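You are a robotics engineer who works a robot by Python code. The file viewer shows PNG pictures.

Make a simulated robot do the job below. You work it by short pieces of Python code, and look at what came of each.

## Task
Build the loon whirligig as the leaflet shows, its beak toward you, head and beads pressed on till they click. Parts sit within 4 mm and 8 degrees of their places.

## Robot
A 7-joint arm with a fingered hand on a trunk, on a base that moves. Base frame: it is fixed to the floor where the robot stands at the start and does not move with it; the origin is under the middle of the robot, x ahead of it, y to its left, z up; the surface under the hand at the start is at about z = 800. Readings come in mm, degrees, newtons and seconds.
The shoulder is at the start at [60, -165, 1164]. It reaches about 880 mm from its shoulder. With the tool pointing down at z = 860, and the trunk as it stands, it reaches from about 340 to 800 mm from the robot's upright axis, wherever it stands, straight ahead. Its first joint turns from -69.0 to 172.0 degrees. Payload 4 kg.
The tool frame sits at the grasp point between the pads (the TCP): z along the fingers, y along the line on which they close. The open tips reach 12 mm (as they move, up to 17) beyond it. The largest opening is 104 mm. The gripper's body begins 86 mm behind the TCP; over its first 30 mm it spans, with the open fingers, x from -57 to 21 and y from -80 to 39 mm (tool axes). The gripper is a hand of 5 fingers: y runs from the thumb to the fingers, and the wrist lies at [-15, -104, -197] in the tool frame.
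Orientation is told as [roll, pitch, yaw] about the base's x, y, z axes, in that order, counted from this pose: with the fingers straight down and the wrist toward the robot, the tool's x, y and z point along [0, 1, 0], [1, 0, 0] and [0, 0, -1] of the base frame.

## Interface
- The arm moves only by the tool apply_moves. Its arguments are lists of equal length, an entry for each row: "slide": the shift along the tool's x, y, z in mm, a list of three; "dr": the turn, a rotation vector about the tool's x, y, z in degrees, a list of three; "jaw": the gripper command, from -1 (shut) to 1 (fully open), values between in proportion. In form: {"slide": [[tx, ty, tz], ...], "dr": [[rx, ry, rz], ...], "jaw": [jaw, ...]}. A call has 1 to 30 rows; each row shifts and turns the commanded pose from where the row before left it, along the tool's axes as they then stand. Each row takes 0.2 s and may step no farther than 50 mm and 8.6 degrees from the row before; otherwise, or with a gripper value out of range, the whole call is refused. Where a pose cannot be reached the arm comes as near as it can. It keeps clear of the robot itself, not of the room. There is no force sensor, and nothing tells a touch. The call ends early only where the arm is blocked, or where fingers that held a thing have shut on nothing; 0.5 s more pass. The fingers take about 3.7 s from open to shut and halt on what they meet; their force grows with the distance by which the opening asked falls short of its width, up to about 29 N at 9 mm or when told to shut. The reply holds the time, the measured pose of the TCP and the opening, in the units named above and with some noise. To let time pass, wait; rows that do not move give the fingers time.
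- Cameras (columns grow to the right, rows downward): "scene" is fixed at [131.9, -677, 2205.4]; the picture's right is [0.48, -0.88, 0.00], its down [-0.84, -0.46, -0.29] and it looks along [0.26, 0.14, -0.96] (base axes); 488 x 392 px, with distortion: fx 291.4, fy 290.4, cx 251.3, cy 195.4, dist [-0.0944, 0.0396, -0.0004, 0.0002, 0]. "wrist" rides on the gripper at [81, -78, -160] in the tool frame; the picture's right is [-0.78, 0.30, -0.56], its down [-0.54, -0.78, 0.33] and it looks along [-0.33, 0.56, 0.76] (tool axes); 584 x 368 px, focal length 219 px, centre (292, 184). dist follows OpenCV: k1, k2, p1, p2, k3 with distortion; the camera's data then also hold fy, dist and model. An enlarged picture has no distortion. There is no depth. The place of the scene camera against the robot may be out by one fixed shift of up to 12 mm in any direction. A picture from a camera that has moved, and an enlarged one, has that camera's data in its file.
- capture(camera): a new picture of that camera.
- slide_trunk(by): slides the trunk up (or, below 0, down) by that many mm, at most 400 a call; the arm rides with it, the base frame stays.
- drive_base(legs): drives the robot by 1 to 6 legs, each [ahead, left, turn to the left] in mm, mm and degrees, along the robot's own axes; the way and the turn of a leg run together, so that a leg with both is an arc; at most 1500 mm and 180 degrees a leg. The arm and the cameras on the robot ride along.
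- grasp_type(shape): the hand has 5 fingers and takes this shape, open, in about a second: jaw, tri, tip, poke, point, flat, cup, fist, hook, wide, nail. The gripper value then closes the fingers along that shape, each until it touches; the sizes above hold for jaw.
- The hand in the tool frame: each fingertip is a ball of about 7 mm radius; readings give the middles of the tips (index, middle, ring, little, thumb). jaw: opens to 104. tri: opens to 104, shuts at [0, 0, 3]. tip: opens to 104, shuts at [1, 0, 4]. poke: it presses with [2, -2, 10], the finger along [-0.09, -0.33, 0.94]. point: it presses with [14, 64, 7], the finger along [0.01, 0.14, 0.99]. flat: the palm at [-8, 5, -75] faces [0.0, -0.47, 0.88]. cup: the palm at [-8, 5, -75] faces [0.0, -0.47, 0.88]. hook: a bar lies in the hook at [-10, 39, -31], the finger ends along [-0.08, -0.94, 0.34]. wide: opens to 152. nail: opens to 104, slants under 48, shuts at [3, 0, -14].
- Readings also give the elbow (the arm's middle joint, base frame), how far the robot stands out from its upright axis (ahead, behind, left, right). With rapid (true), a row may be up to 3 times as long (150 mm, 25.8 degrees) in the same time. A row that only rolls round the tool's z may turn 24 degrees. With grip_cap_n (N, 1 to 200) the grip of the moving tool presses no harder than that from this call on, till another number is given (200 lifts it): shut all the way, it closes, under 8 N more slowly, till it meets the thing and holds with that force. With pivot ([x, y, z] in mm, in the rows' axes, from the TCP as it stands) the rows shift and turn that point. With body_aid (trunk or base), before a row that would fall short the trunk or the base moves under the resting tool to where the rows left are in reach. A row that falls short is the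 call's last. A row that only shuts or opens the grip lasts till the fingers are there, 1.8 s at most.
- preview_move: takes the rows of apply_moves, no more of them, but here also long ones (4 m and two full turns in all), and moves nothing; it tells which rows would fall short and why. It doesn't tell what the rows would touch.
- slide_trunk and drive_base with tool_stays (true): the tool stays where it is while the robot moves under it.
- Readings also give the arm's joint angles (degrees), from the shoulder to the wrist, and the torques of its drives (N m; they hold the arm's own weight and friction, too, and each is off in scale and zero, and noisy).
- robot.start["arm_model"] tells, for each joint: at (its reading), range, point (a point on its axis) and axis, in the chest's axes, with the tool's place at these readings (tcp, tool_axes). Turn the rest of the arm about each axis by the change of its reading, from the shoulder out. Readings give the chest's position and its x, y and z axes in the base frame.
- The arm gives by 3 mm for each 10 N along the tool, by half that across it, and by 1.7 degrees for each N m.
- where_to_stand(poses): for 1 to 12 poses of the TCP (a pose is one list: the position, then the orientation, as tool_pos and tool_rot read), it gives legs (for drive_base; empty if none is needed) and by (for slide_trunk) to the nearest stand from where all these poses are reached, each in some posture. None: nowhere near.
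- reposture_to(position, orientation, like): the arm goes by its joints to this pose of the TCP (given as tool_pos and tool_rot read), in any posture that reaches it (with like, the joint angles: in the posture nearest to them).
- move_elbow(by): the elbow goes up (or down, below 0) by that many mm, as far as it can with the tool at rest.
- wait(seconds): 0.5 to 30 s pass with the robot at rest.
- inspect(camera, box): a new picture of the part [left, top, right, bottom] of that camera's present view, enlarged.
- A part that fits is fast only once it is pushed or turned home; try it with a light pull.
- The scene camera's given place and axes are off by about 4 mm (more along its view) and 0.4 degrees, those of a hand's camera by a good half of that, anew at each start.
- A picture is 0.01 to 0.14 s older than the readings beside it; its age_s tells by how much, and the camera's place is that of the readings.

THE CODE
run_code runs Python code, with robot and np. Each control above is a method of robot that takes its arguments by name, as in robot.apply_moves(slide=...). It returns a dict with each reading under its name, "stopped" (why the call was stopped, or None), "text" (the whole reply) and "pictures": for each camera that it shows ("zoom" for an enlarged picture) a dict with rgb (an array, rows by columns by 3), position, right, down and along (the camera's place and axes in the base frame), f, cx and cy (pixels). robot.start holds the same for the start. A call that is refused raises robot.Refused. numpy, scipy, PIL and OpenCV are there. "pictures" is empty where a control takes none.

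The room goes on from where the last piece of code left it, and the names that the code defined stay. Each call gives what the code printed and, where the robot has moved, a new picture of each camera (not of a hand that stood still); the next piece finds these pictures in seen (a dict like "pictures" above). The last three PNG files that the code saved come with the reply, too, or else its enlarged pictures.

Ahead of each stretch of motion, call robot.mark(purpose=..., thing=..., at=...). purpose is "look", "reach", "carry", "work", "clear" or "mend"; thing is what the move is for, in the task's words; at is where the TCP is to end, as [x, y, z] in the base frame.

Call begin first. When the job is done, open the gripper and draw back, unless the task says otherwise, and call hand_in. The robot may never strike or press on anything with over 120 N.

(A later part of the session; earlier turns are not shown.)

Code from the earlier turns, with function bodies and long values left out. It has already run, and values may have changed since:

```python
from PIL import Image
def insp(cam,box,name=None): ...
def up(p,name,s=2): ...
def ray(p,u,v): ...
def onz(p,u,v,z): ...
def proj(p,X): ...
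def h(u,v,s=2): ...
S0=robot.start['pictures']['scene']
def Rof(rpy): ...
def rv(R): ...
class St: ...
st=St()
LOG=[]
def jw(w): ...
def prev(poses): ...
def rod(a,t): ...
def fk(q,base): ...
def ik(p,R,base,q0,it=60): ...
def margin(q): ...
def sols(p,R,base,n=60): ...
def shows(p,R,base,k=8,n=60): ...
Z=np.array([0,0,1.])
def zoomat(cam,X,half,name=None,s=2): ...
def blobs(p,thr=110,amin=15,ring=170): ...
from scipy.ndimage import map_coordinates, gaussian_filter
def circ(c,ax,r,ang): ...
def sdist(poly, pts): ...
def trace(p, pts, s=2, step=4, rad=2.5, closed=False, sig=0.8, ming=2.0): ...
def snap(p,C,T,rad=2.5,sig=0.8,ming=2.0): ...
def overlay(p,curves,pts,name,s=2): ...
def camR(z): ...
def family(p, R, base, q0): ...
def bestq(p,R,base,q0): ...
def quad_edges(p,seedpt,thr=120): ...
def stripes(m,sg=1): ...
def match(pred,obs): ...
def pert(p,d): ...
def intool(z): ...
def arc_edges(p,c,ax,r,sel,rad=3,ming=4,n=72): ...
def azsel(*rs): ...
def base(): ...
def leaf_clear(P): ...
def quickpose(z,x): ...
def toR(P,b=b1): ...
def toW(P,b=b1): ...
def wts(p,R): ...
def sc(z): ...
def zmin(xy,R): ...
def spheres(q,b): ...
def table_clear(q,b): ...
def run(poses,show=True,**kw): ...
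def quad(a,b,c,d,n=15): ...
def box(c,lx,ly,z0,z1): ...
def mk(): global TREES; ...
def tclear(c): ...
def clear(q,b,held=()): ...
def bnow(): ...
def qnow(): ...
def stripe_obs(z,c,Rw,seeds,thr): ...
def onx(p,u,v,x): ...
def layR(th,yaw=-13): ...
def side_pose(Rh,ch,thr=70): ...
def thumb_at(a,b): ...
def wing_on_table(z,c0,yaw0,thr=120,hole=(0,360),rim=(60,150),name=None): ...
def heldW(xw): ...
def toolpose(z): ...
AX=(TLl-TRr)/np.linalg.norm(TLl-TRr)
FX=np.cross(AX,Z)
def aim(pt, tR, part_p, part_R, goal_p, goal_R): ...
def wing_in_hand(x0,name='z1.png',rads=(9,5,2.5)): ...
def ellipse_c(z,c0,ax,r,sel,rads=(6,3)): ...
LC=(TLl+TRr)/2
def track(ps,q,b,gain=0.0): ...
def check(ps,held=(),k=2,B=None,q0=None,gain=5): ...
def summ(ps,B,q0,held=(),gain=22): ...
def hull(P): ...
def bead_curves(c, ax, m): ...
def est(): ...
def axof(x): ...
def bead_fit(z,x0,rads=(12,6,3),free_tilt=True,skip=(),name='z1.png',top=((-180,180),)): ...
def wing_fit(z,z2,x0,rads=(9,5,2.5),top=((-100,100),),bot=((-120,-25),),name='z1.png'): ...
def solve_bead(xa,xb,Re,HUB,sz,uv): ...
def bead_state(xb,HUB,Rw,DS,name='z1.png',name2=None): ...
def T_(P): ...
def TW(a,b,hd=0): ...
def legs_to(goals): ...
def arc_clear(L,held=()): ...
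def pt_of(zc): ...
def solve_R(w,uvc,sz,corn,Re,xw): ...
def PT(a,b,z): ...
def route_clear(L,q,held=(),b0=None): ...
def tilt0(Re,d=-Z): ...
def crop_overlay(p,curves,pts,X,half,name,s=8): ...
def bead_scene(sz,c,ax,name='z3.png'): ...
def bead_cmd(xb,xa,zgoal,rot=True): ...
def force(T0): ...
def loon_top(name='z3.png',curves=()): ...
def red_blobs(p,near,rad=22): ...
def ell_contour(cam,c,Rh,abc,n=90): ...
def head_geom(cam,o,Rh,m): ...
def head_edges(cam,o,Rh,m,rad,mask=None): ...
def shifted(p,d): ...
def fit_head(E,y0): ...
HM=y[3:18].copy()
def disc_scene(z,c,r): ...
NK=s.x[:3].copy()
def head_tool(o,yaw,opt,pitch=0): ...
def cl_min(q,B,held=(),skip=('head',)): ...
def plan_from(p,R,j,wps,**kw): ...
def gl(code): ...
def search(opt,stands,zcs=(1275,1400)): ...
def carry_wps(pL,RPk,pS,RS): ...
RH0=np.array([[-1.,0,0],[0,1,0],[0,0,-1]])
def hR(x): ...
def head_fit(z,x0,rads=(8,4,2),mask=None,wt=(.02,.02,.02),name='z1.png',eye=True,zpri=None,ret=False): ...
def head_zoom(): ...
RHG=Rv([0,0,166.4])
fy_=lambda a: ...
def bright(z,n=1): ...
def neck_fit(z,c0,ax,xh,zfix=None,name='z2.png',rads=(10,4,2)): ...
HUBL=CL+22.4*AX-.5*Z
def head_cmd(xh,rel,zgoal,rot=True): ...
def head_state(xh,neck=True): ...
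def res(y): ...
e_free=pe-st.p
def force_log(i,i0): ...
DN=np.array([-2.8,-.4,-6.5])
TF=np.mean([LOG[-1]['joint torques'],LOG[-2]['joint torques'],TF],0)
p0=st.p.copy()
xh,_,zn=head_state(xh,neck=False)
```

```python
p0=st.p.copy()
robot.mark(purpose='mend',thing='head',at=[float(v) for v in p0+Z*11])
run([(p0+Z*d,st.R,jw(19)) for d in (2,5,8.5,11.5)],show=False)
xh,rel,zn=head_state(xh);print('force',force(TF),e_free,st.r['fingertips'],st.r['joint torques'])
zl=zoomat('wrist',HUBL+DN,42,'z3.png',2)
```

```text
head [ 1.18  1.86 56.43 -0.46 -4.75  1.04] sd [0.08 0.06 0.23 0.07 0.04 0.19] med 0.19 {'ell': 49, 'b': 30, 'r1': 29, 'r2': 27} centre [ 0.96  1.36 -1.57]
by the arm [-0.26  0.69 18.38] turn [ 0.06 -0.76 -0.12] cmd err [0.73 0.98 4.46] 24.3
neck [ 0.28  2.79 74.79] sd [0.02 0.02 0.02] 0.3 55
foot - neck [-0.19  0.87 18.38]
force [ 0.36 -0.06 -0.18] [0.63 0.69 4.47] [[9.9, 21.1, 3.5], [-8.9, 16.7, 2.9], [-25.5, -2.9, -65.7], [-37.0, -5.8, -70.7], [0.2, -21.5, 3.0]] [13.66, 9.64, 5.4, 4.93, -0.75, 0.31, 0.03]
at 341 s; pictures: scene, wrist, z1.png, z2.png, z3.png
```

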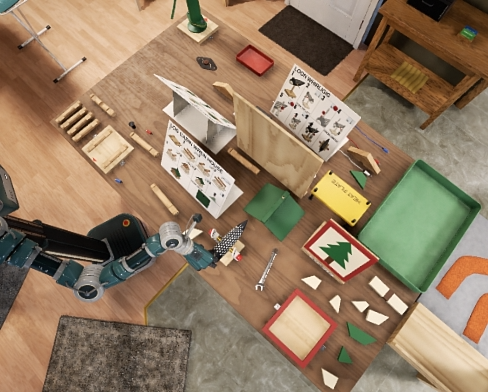

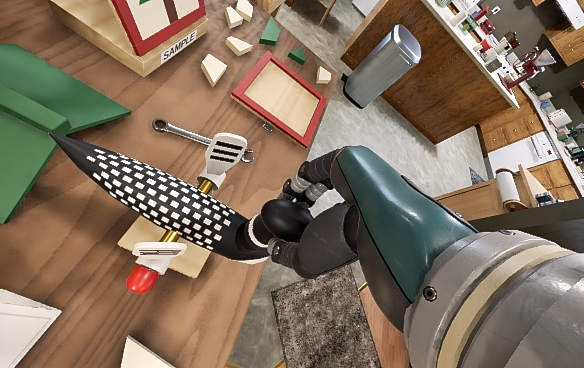

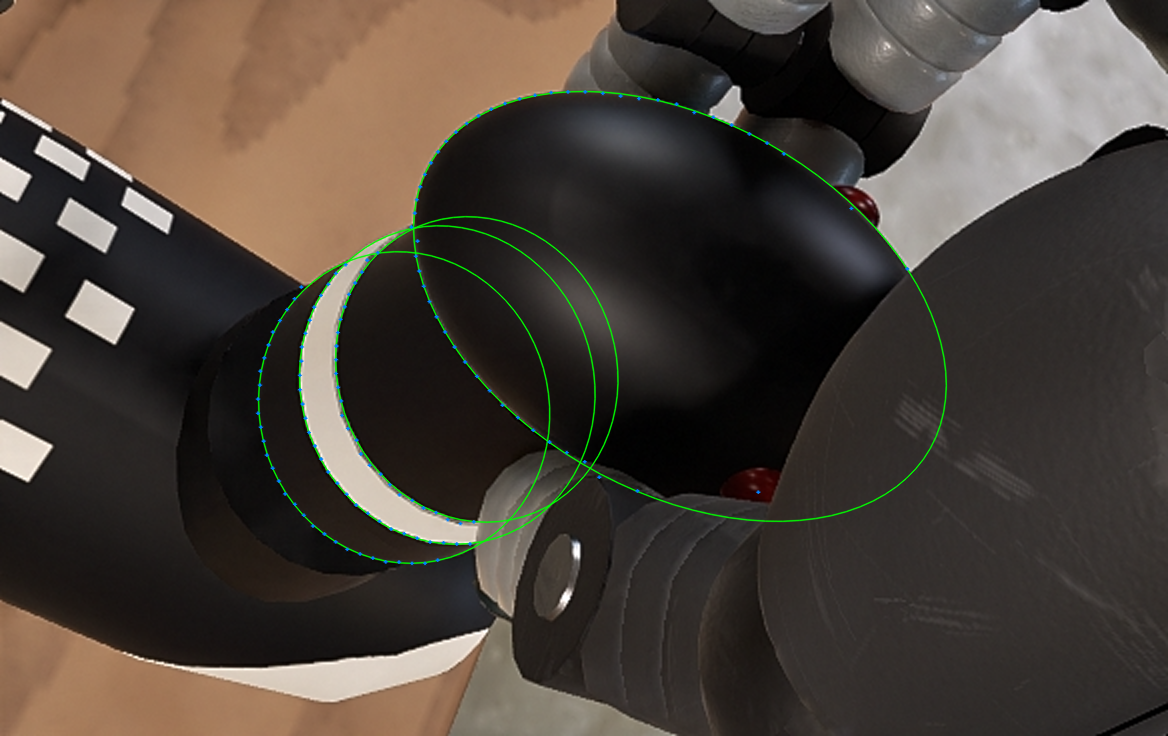

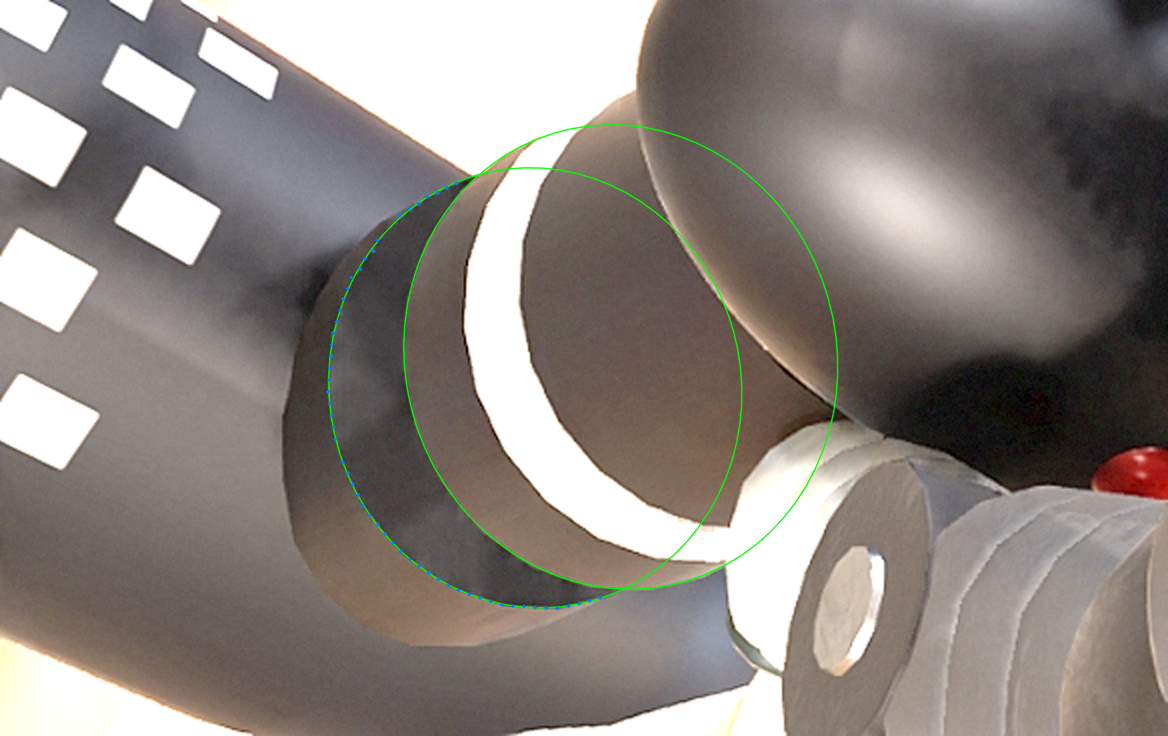

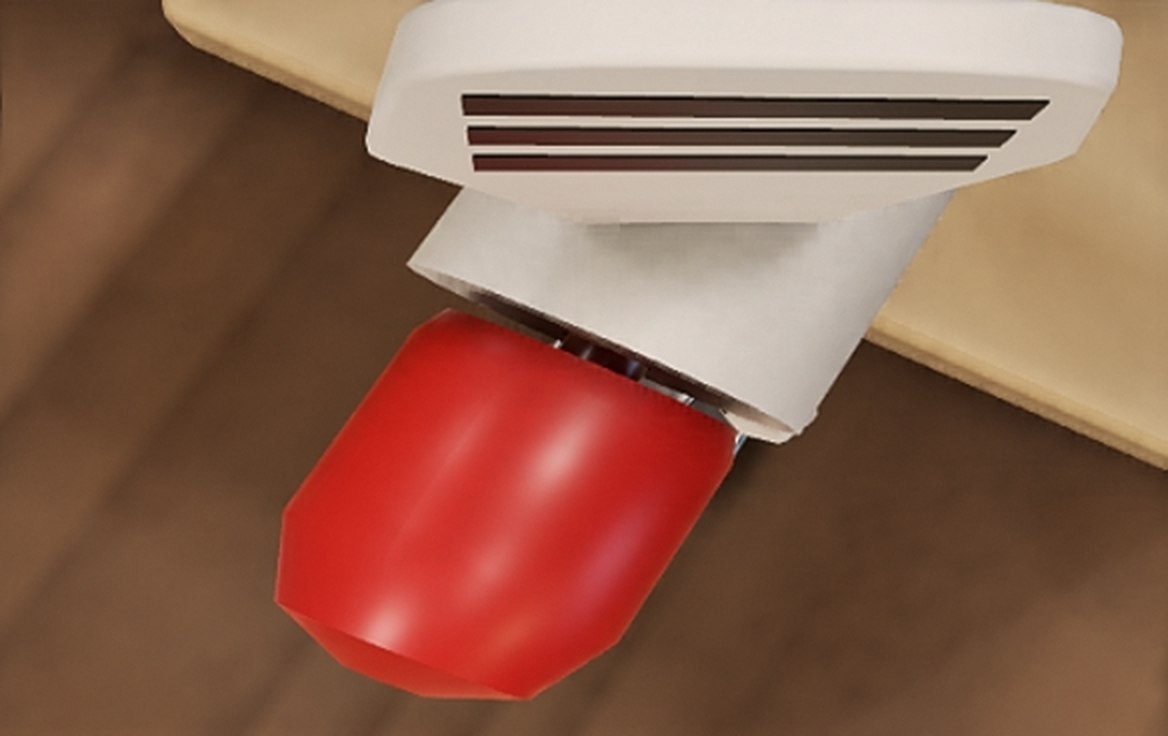

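```python
p_,R_=head_cmd(xh,rel,15.5)
robot.mark(purpose='work',thing='head',at=[float(v) for v in p_-Z*15.5])
run([(p_-Z*d,R_,jw(19)) for d in (0,1.5,3.5,6,9,12,15,18,21,24,27,29.5,29.5)],show=False)
xh,_,zn=head_state(xh,neck=False);print('force',force(TF),e_free,st.r['fingertips'],st.r['joint torques'])
```

```text
head [ 1.16  0.48 53.85  0.21 -5.26  1.21] sd [0.1  0.07 0.28 0.11 0.04 0.22] med 0.22 {'ell': 49, 'b': 4, 'r1': 29, 'r2': 27} centre [ 1.45  0.64 -4.15]
by the arm [-0.63  0.   -0.64] turn [-0.15  0.04  0.13] cmd err [-0.29  0.34 15.17] 25.4
force [  0.19  -3.27 -19.87] [0.63 0.69 4.47] [[9.4, 19.8, 3.3], [-9.9, 16.3, 2.6], [-25.5, -2.9, -65.7], [-37.0, -5.8, -70.7], [0.2, -21.5, 3.0]] [3.6, 5.8, 0.65, -0.61, 0.7, -0.33, -0.25]
at 343 s; pictures: scene, wrist, z1.png, z2.png
```

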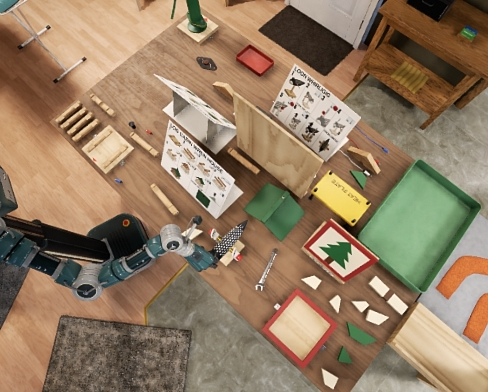

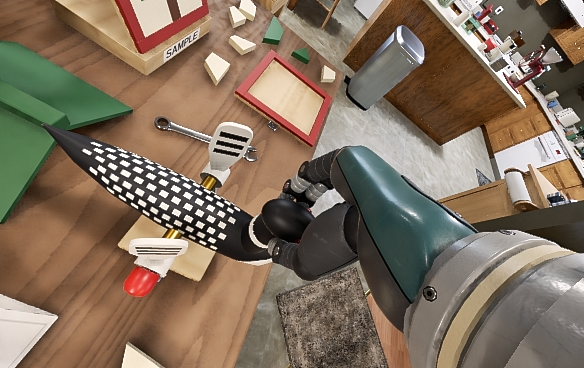

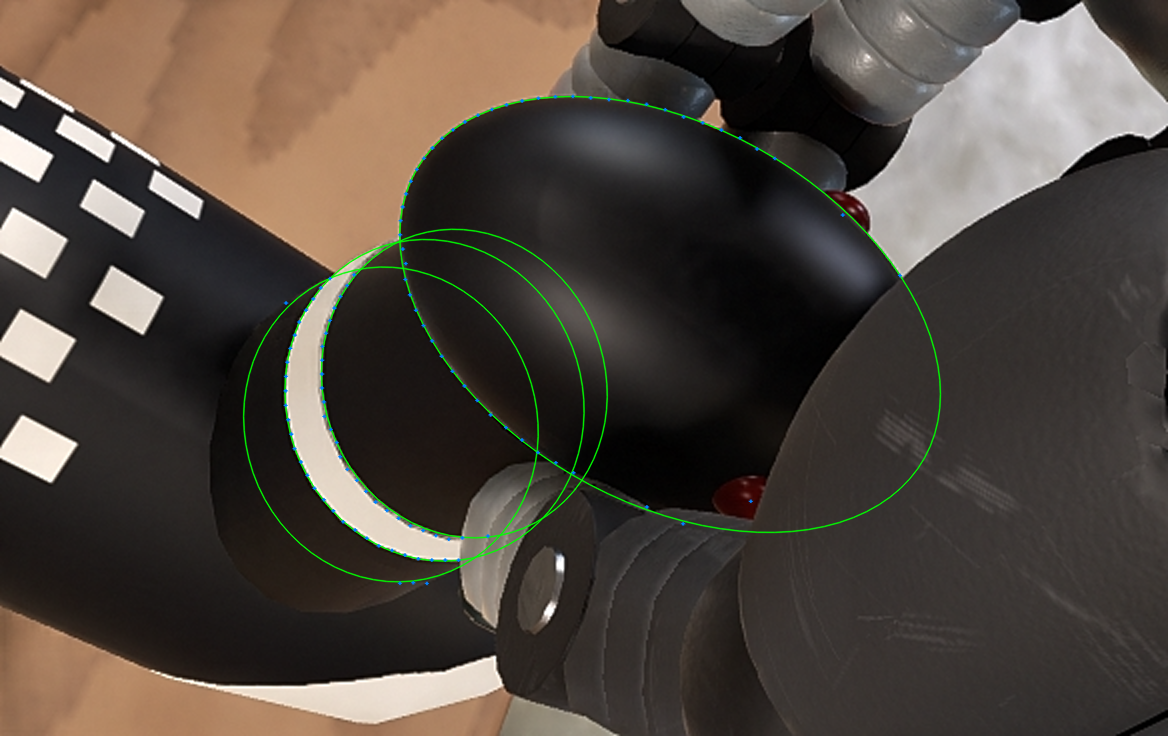

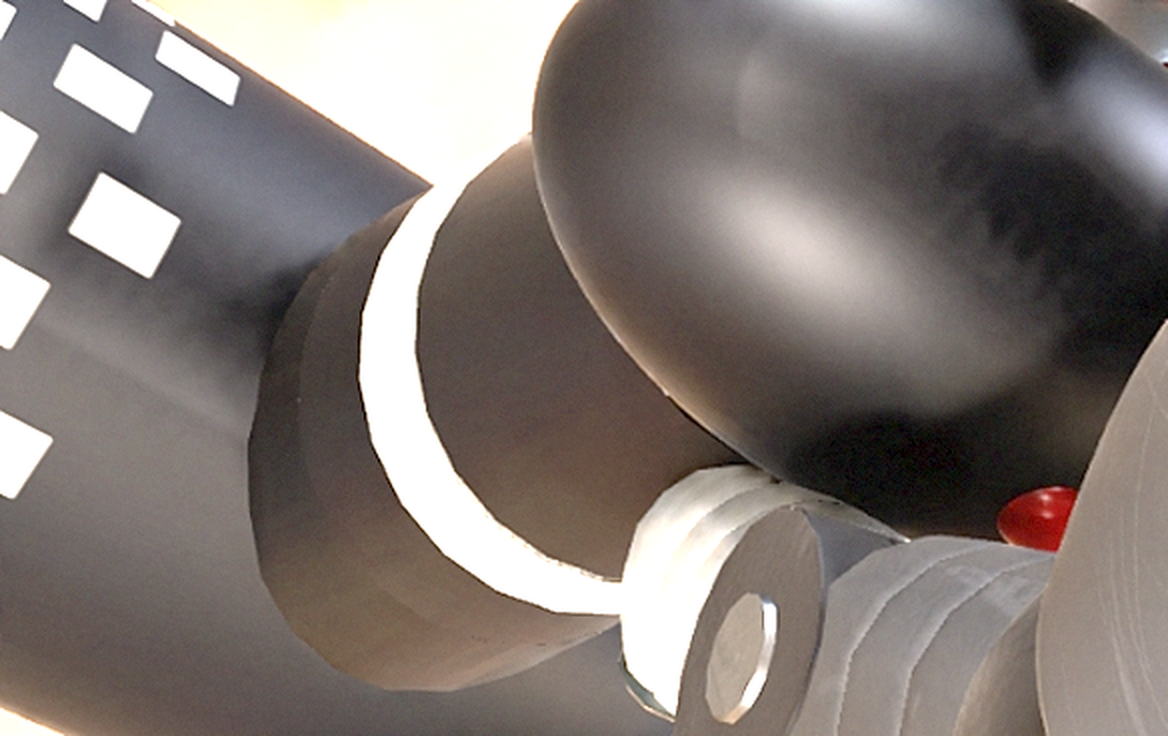

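```python
p0=st.p.copy()
run([(p0+Z*d,st.R,jw(19)) for d in (4.5,9.5,13.3,15.5)],show=False)
xh,_,zn=head_state(xh,neck=False);print('force',force(TF),e_free,st.r['fingertips'],st.r['joint torques'])
pA=st.p-Z*2
pEnd=pA+Z*95-FX*130+AX*170
ps=[(pA,st.R,jw(19)),(pA,st.R,jw(38)),(pA,st.R,jw(58))]+plan_from(pA,st.R,jw(58),[(pA+Z*65,None,None),(pEnd,Rof([0,0,-70]),jw(70))],v=22,ease=3)
check(ps,gain=6)
```

```text
head [ 1.4   1.5  54.75 -0.26 -4.97  0.44] sd [0.08 0.07 0.24 0.09 0.04 0.19] med 0.21 {'ell': 48, 'b': 4, 'r1': 29, 'r2': 25} centre [ 1.4   1.22 -3.25]
by the arm [ 0.32 -0.76  0.09] turn [-0.32 -0.39  0.85] cmd err [ 1.08 -0.13  1.37] 22.3
force [ 1.24 -1.63  4.03] [0.63 0.69 4.47] [[10.0, 20.8, 4.6], [-9.9, 16.3, 2.6], [-25.5, -2.9, -65.7], [-37.0, -5.8, -70.7], [0.2, -21.5, 3.0]] [16.72, 11.21, 6.19, 5.93, -0.98, 0.85, 0.01]
0 [ 148. -481. 1050.] [ 33.  45. -18.  74.  15. -83.  72.] 0.0 elbow [-124. -197. 1208.] hand:loon 13 | arm:wingL 148
2 [ 148. -481. 1050.] [ 33.  45. -18.  74.  16. -83.  72.] 0.0 elbow [-124. -198. 1208.] hand:loon 13 | arm:wingL 148
4 [ 148. -481. 1067.] [ 34.  46. -18.  75.  16. -85.  72.] 0.0 elbow [-125. -201. 1213.] hand:loon 29 | arm:wingL 162
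6 [ 146. -477. 1101.] [ 36.  48. -17.  79.  18. -89.  70.] 0.0 elbow [-129. -208. 1224.] hand:loon 63 | arm:wingL 194
8 [ 135. -452. 1120.] [ 31.  52. -16.  88.  22. -92.  69.] 0.0 elbow [-156. -209. 1228.] hand:wingL 85 | arm:wingL 224
10 [ 118. -413. 1126.] [ 23.  57. -12. 100.  27. -93.  70.] 0.0 elbow [-196. -205. 1235.] hand:wingL 108 | arm:wingL 253
12 [ 101. -374. 1132.] [ 14.  62.  -8. 110.  32. -92.  70.] 0.0 elbow [-235. -202. 1251.] hand:wingL 137 | arm:wingL 285
14 [  83. -335. 1138.] [  3.  68.  -2. 120.  37. -89.  72.] 0.0 elbow [-270. -199. 1277.] hand:wingL 163 | arm:wingL 320
16 [  68. -300. 1143.] [-11.  72.   9. 127.  39. -87.  72.] 0.0 elbow [-296. -192. 1298.] hand:wingL 188 | arm:wingL 351
18 [  62. -286. 1145.] [-16.  72.  14. 131.  40. -87.  70.] 0.0 elbow [-305. -186. 1297.] hand:wingL 200 | arm:wingL 364
at 344 s; pictures: scene, wrist, z1.png, z2.png
```

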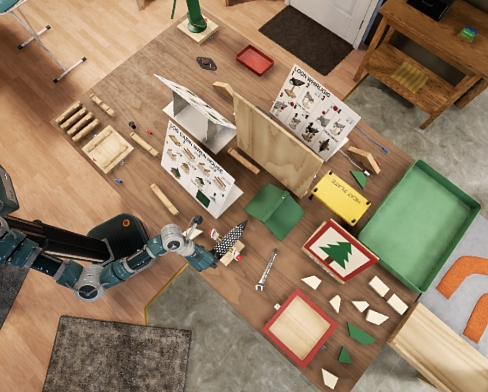

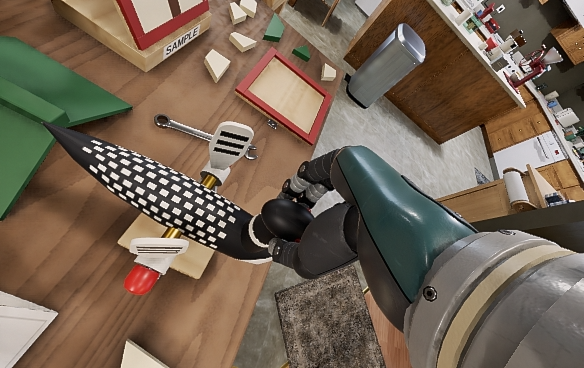

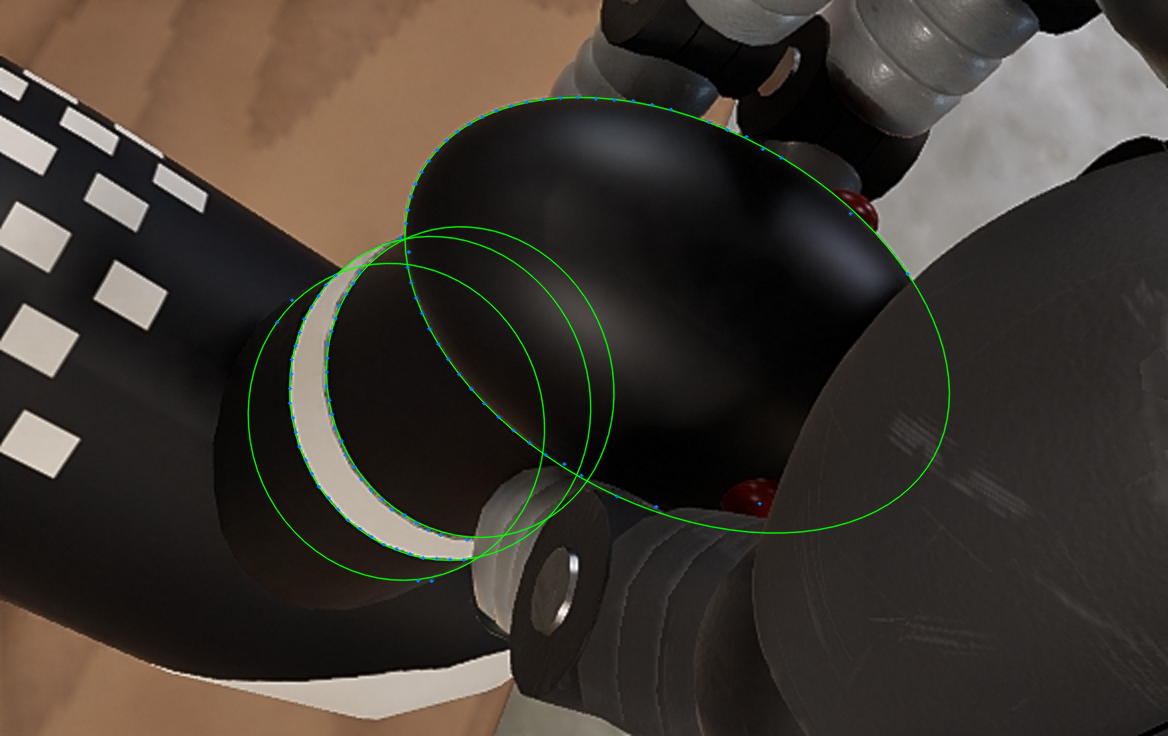

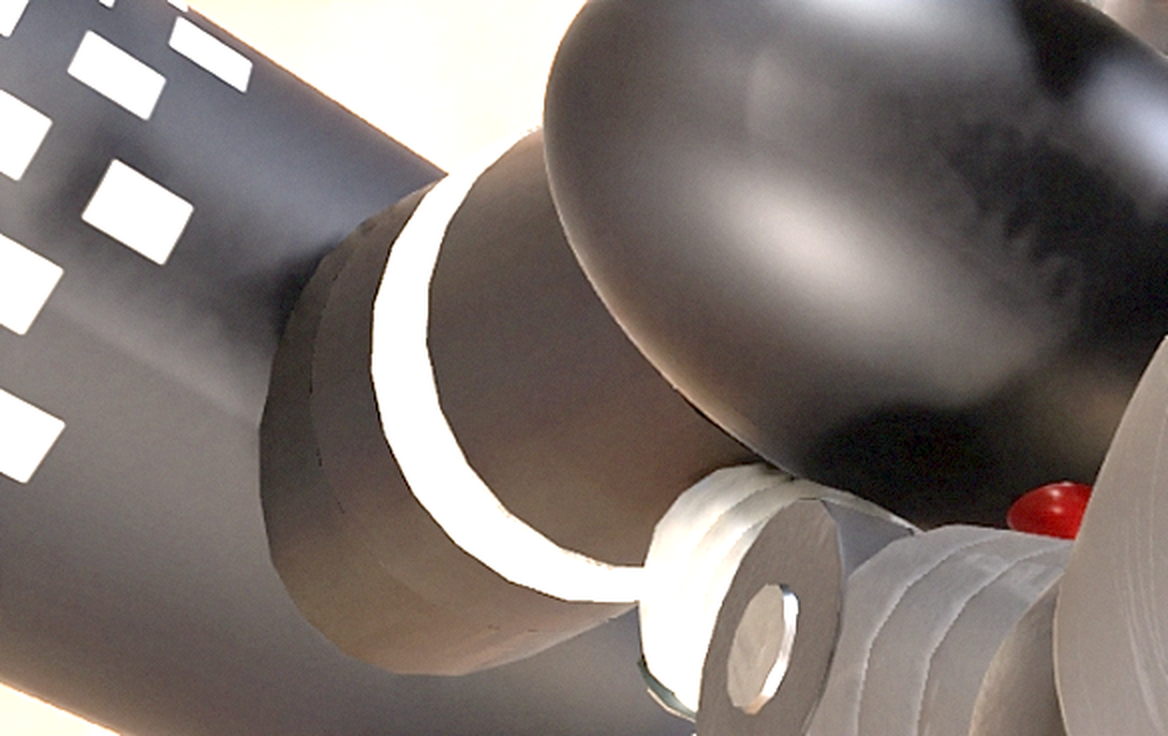

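```python
pA=st.p-Z*3.3
pEnd=pA+Z*95-FX*70+AX*150
ps=[(pA,st.R,jw(19)),(pA,st.R,jw(19)),(pA,st.R,jw(38)),(pA,st.R,jw(58))]+plan_from(pA,st.R,jw(58),[(pA+Z*70,None,None),(pEnd,Rof([0,0,-92]),jw(80))],v=22,ease=3)
summ(ps,bnow(),qnow(),gain=6)
robot.mark(purpose='clear',thing='head',at=[float(v) for v in pEnd])
run(ps)
z=zoomat('wrist',LC+[-30,5,30],110,'z1.png',2)
sz=zoomat('scene',LC+[-30,2,20],48,'z2.png',2)
zlf=zoomat('scene',PT(1080,-305,930),56,'z3.png',2)
```

```text
18 rows; margin 6 err 0.0 ['hand:loon 12', 'arm:wingL 147'] end [  23.   57.  -17.  117.   27. -109.   80.]
time_s: 349.7
tool_pos: [115.8, -316.8, 1146.3]
tool_rot: [0.2, -0.1, -91.9]
grip_width: 79.9
shape: tri
fingertips: [[8.8, 46.7, 4.3], [-8.9, 47.2, 4.4], [-25.2, -6.9, -55.5], [-37.3, -8.1, -62.2], [-0.4, -48.3, 2.6]]
joint angles: [22.5, 54.2, -13.9, 117.6, 23.9, -111.2, 76.7]
joint torques: [9.65, 9.56, 5.71, 2.9, -0.56, 0.18, -0.02]
elbow: [-186.7, -196.1, 1217.5]
joints allow a turn about the tool's z of: [80.0, -250.0]
trunk travel left (down, up): [-894.0, 16.0]
robot x, y, heading: [-90.8, 260.4, -32.1]
stands out: [525.0, 240.0, 240.0, 523.0]
chest position: [-88.8, 253.0, 1397.0]
chest axes: [[0.8475, -0.5308, -0.0017], [0.5308, 0.8475, 0.0034], [-0.0004, -0.0038, 1.0]]
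stopped None cmd [ 115.36 -319.09 1144.18] err [0.44 2.29 2.12] [-0.11 -0.2   0.1 ]
at 350 s; pictures: scene, wrist, z1.png, z2.png, z3.png
```

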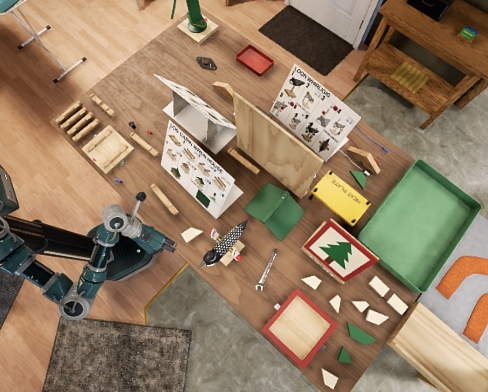

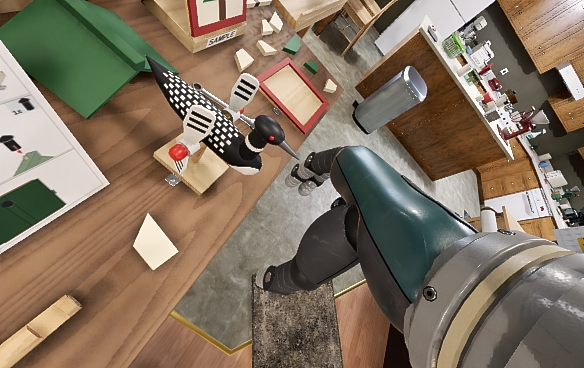

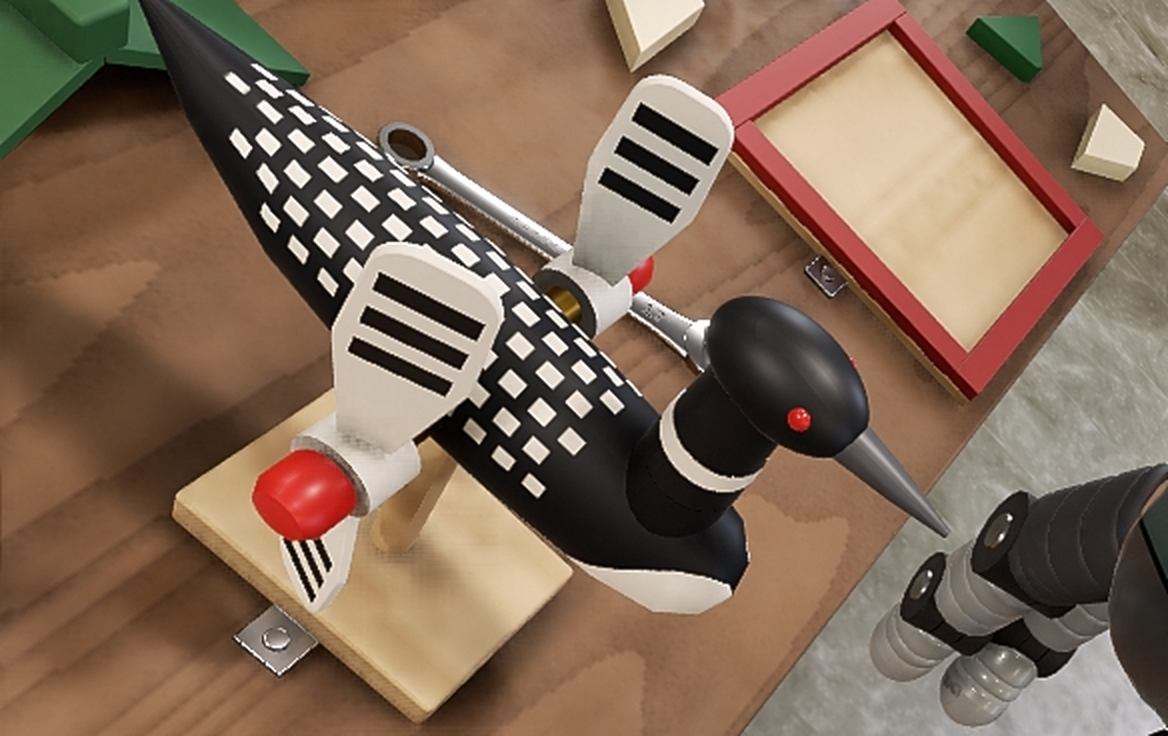

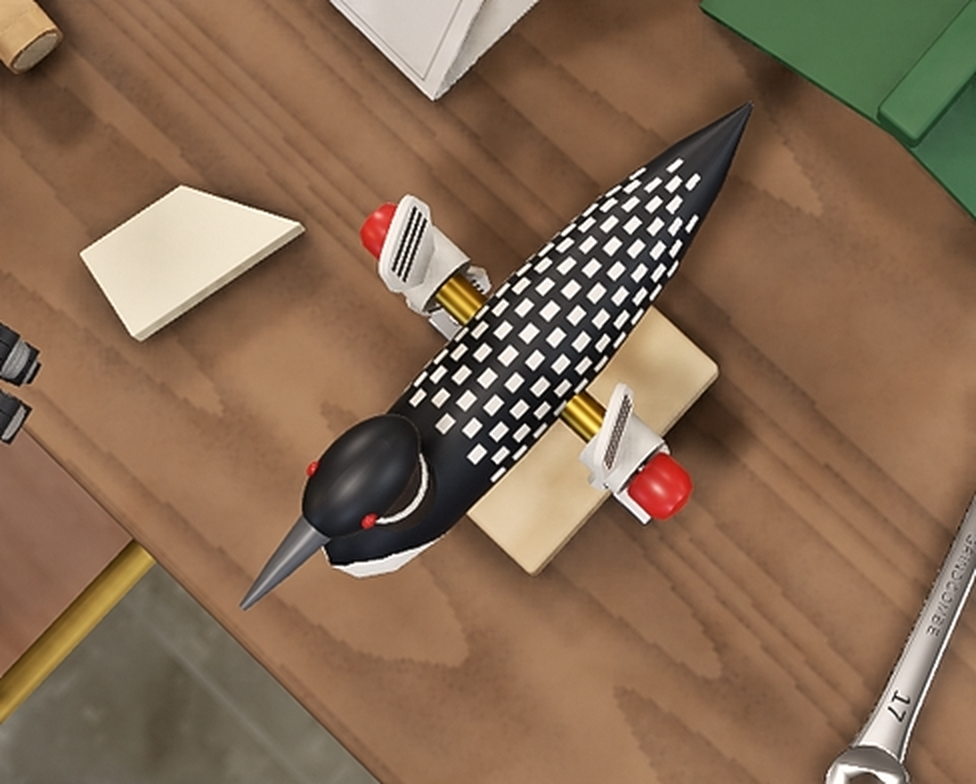

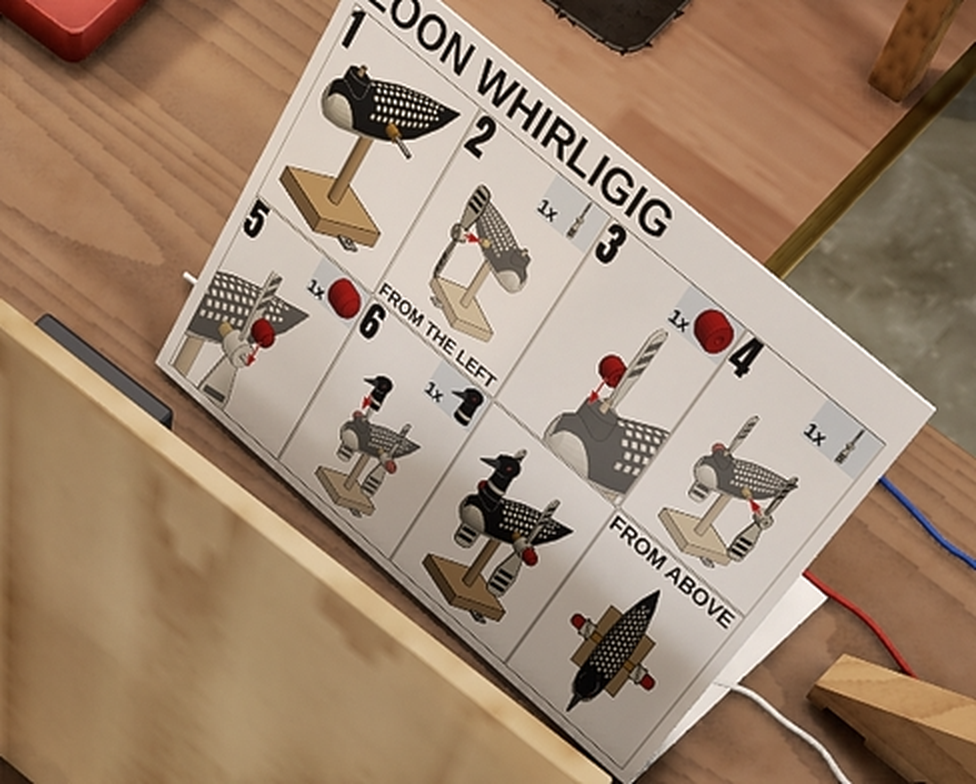

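```python
zs=sc(sz)
tip=onz(zs,*h(243,607),NK[2]+57);tail=onz(zs,*h(751,103),985)
d=tip-NK;print('beak yaw',np.degrees(np.arctan2(d[1],d[0])),np.hypot(*d[:2]));d=NK-tail;print('body yaw',np.degrees(np.arctan2(d[1],d[0])))
Sn=robot.capture(camera='scene')['pictures']['scene']
a_=gaussian_filter(S0['rgb'].astype(float),(1,1,0));b_=gaussian_filter(Sn['rgb'].astype(float),(1,1,0));b_*=np.median(a_,(0,1))/np.median(b_,(0,1))
df=np.clip(np.abs(a_-b_).max(2)*4,0,255).astype(np.uint8)
Image.fromarray(np.hstack([S0['rgb'],Sn['rgb'],np.dstack([df]*3)])).save('a.png')
zn=zoomat('wrist',NK+DN+Z*15,42);up(bright(zn),'b.png',2)
o_,d_=ray(zlf,*h(615,650));u_,v_=proj(Sn,o_+d_*1600)
za=insp('scene',[int(u_-11),int(v_-9),int(u_+12),int(v_+10)]);up(za,'c.png',2)
```

```text
beak yaw 167.56518292684254 69.22642751003477
body yaw 166.34848699849505
at 350 s; pictures: a.png, b.png, c.png
```

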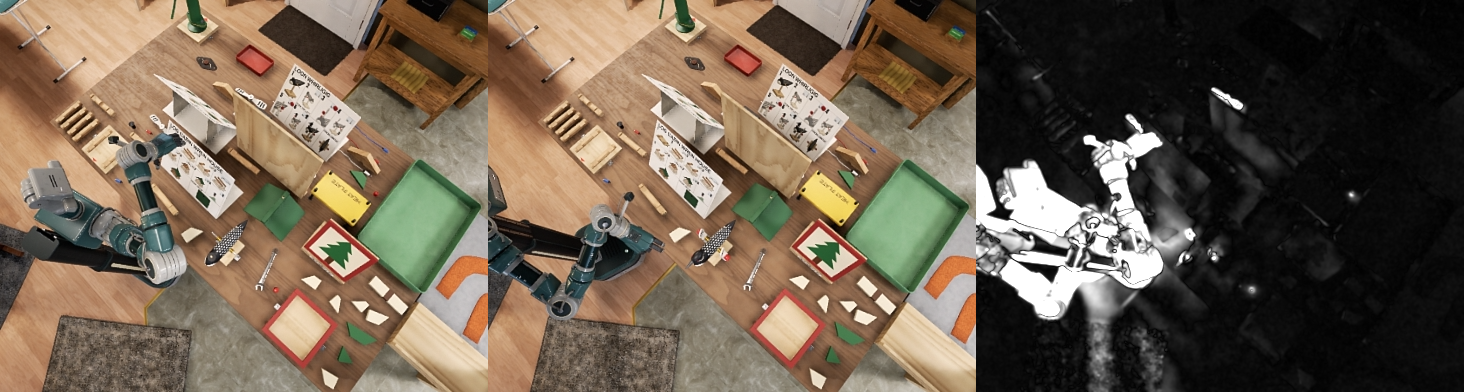

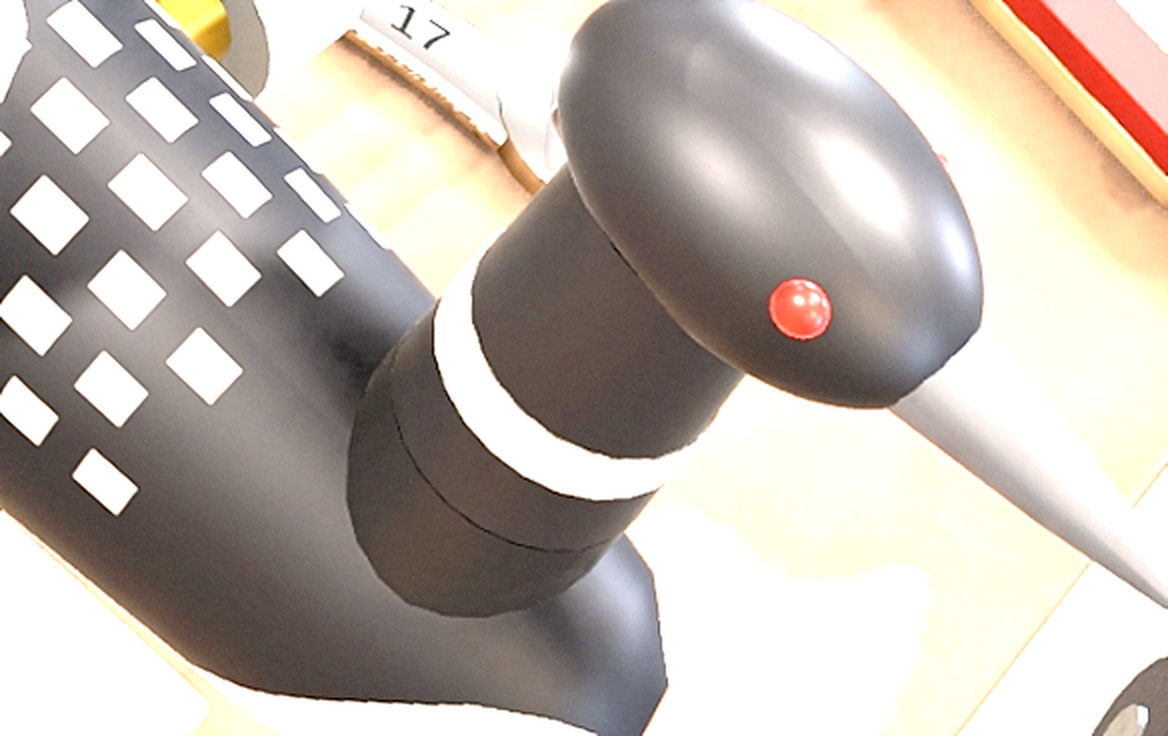

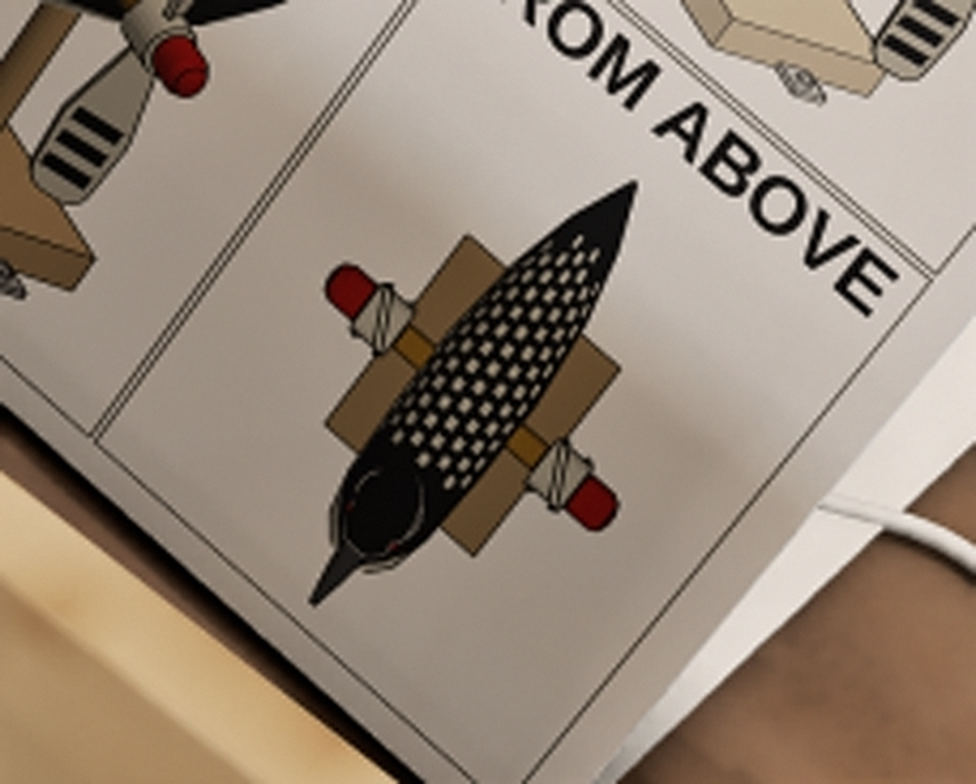

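```python
pe,Re=est()
zs_=[zoomat('wrist',NK+DN+Z*15,42) for _ in range(4)];zn=zs_[0]
x0=np.r_[Re.T@(NK+DN-pe),rv(Re.T@RHG@RH0.T)]
cam=intool(zn);P=head_geom(cam,x0[:3],hR(x0),HM)['L'];ey=red_blobs(cam,[proj(cam,P)],40)[0];o_,d_=ray(cam,*ey[:2]);x0[:3]+=o_+d_*np.linalg.norm(P-o_)-P
xf=head_fit(zn,x0,eye=False,rads=(6,3,2));print('turn',rv(RHG.T@Re@hR(xf)),pe+Re@xf[:3]-NK-DN)
g_=zn['rgb'].astype(float).mean(2);upt=Re.T@Z
for az in range(-20,141,15):
    dv=Re.T@np.array([np.cos(np.radians(az)),np.sin(np.radians(az)),0]);hh=np.arange(-4,4.01,.05)
    pr=0
    for da in np.linspace(-5,5,11):
        dv=Re.T@np.array([np.cos(np.radians(az+da)),np.sin(np.radians(az+da)),0])
        U=proj(cam,xf[:3]+17.9*dv+hh[:,None]*upt);pr=pr+map_coordinates(g_,U[:,::-1].T,order=1)/11
    bg=np.interp(hh,[-3.3,3.3],[pr[:28].mean(),pr[-28:].mean()]);k=np.abs(hh)<2.2
    print(az,'dark width mm',round(((1-pr/bg)[k]).sum()*.05,2),'min',round((pr/bg).min(),2),'at',round(hh[(pr/bg).argmin()],2),'fwhm',round(((pr/bg)<(1+(pr/bg).min())/2).sum()*.05,2))
print('px per mm of gap',np.linalg.norm(proj(cam,xf[:3]+upt)-proj(cam,xf[:3])))
crop_overlay(intool(bright(zn)),[],[],xf[:3],85,'z2.png',6)
```

```text
head [ 42.7  164.55 149.21   0.81  -1.28  10.19] sd [0.06 0.15 0.23 0.11 0.08 0.26] med 0.27 {'ell': 45, 'b': 18, 'r1': 29, 'r2': 29} centre [ 38.97 164.59  91.33]
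turn [-0.65 -1.09  1.58] [ 0.19 -0.17 -1.68]
-20 dark width mm 0.9 min 0.67 at -1.35 fwhm 3.2
-5 dark width mm 0.09 min 0.91 at -4.0 fwhm 1.0
10 dark width mm -0.2 min 0.92 at -2.45 fwhm 1.15
25 dark width mm 0.03 min 0.93 at -1.4 fwhm 2.1
40 dark width mm 0.35 min 0.61 at -0.3 fwhm 0.8
55 dark width mm 0.22 min 0.59 at -0.25 fwhm 0.7
70 dark width mm 0.32 min 0.58 at -0.15 fwhm 0.7
85 dark width mm 0.29 min 0.51 at -0.1 fwhm 0.7
100 dark width mm 0.34 min 0.52 at -0.05 fwhm 0.75
115 dark width mm 0.37 min 0.45 at -0.0 fwhm 0.75
130 dark width mm 0.25 min 0.77 at -0.15 fwhm 1.15
px per mm of gap 2.482027004971761
at 350 s; pictures: z1.png, z2.png
```

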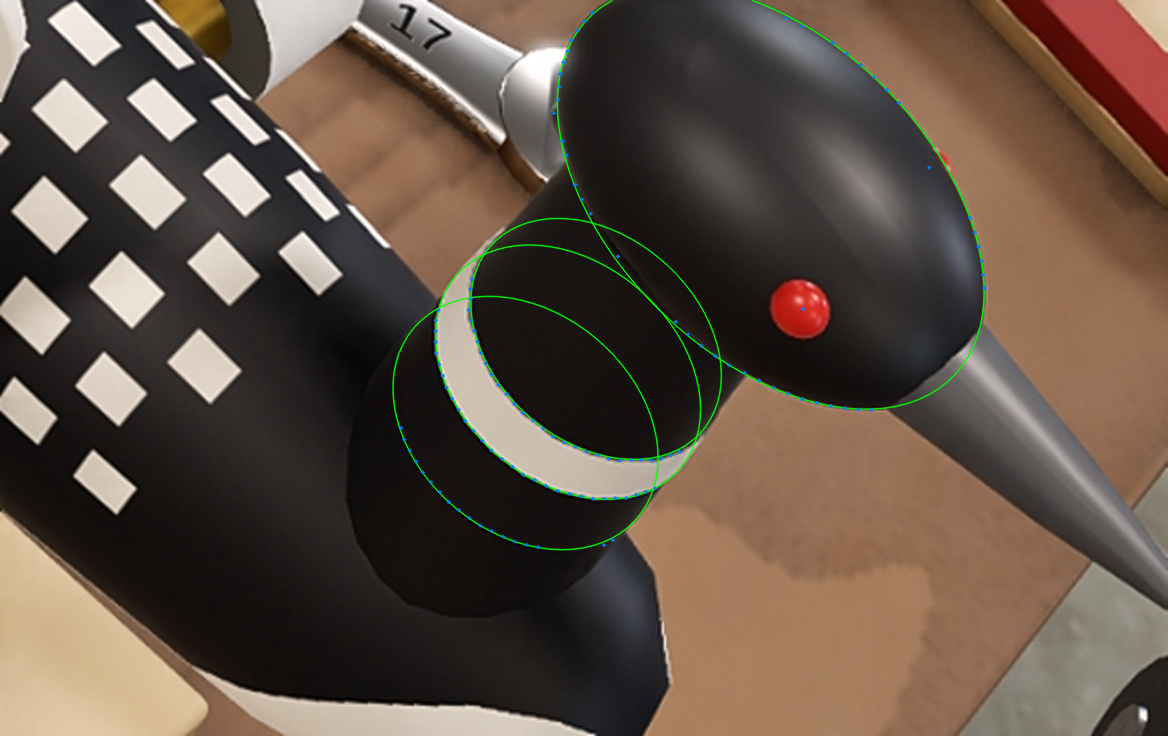

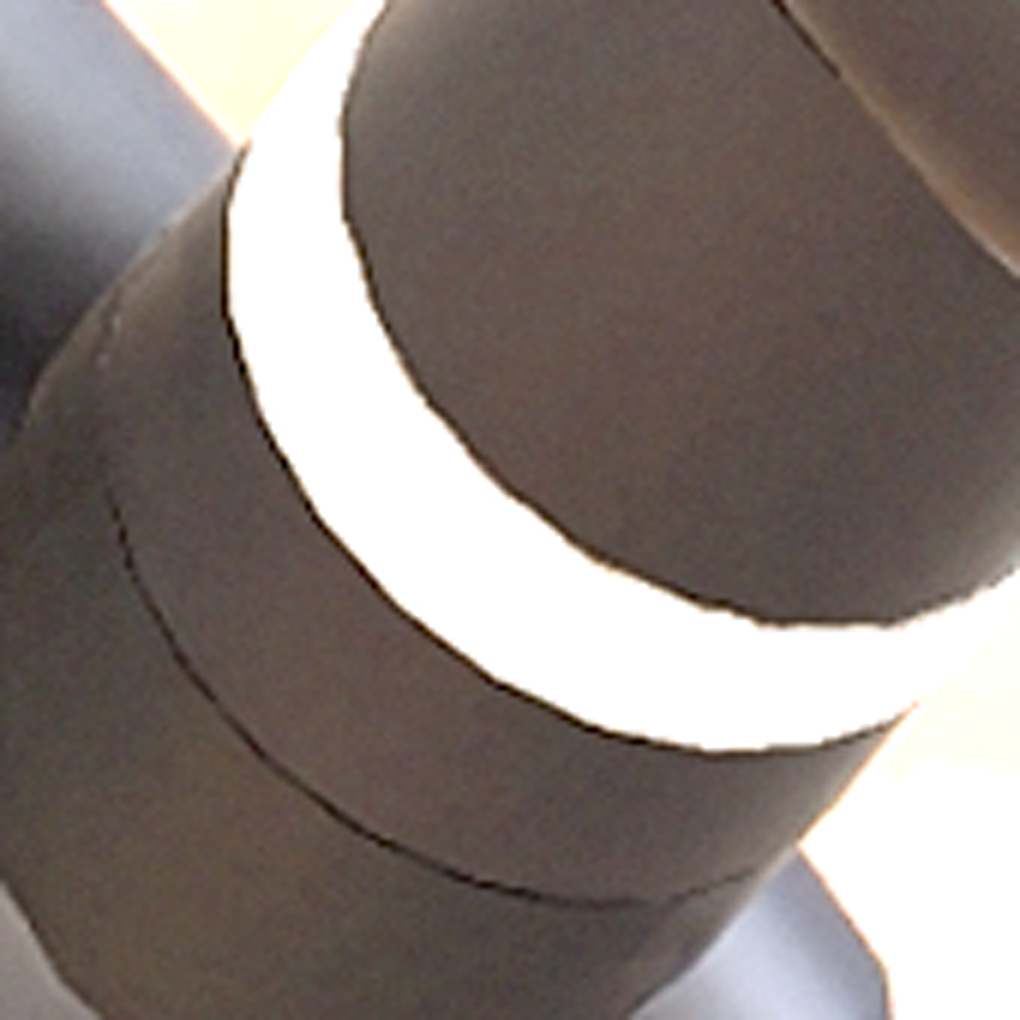

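Request:
hand_in()

```text
Handed in.
```

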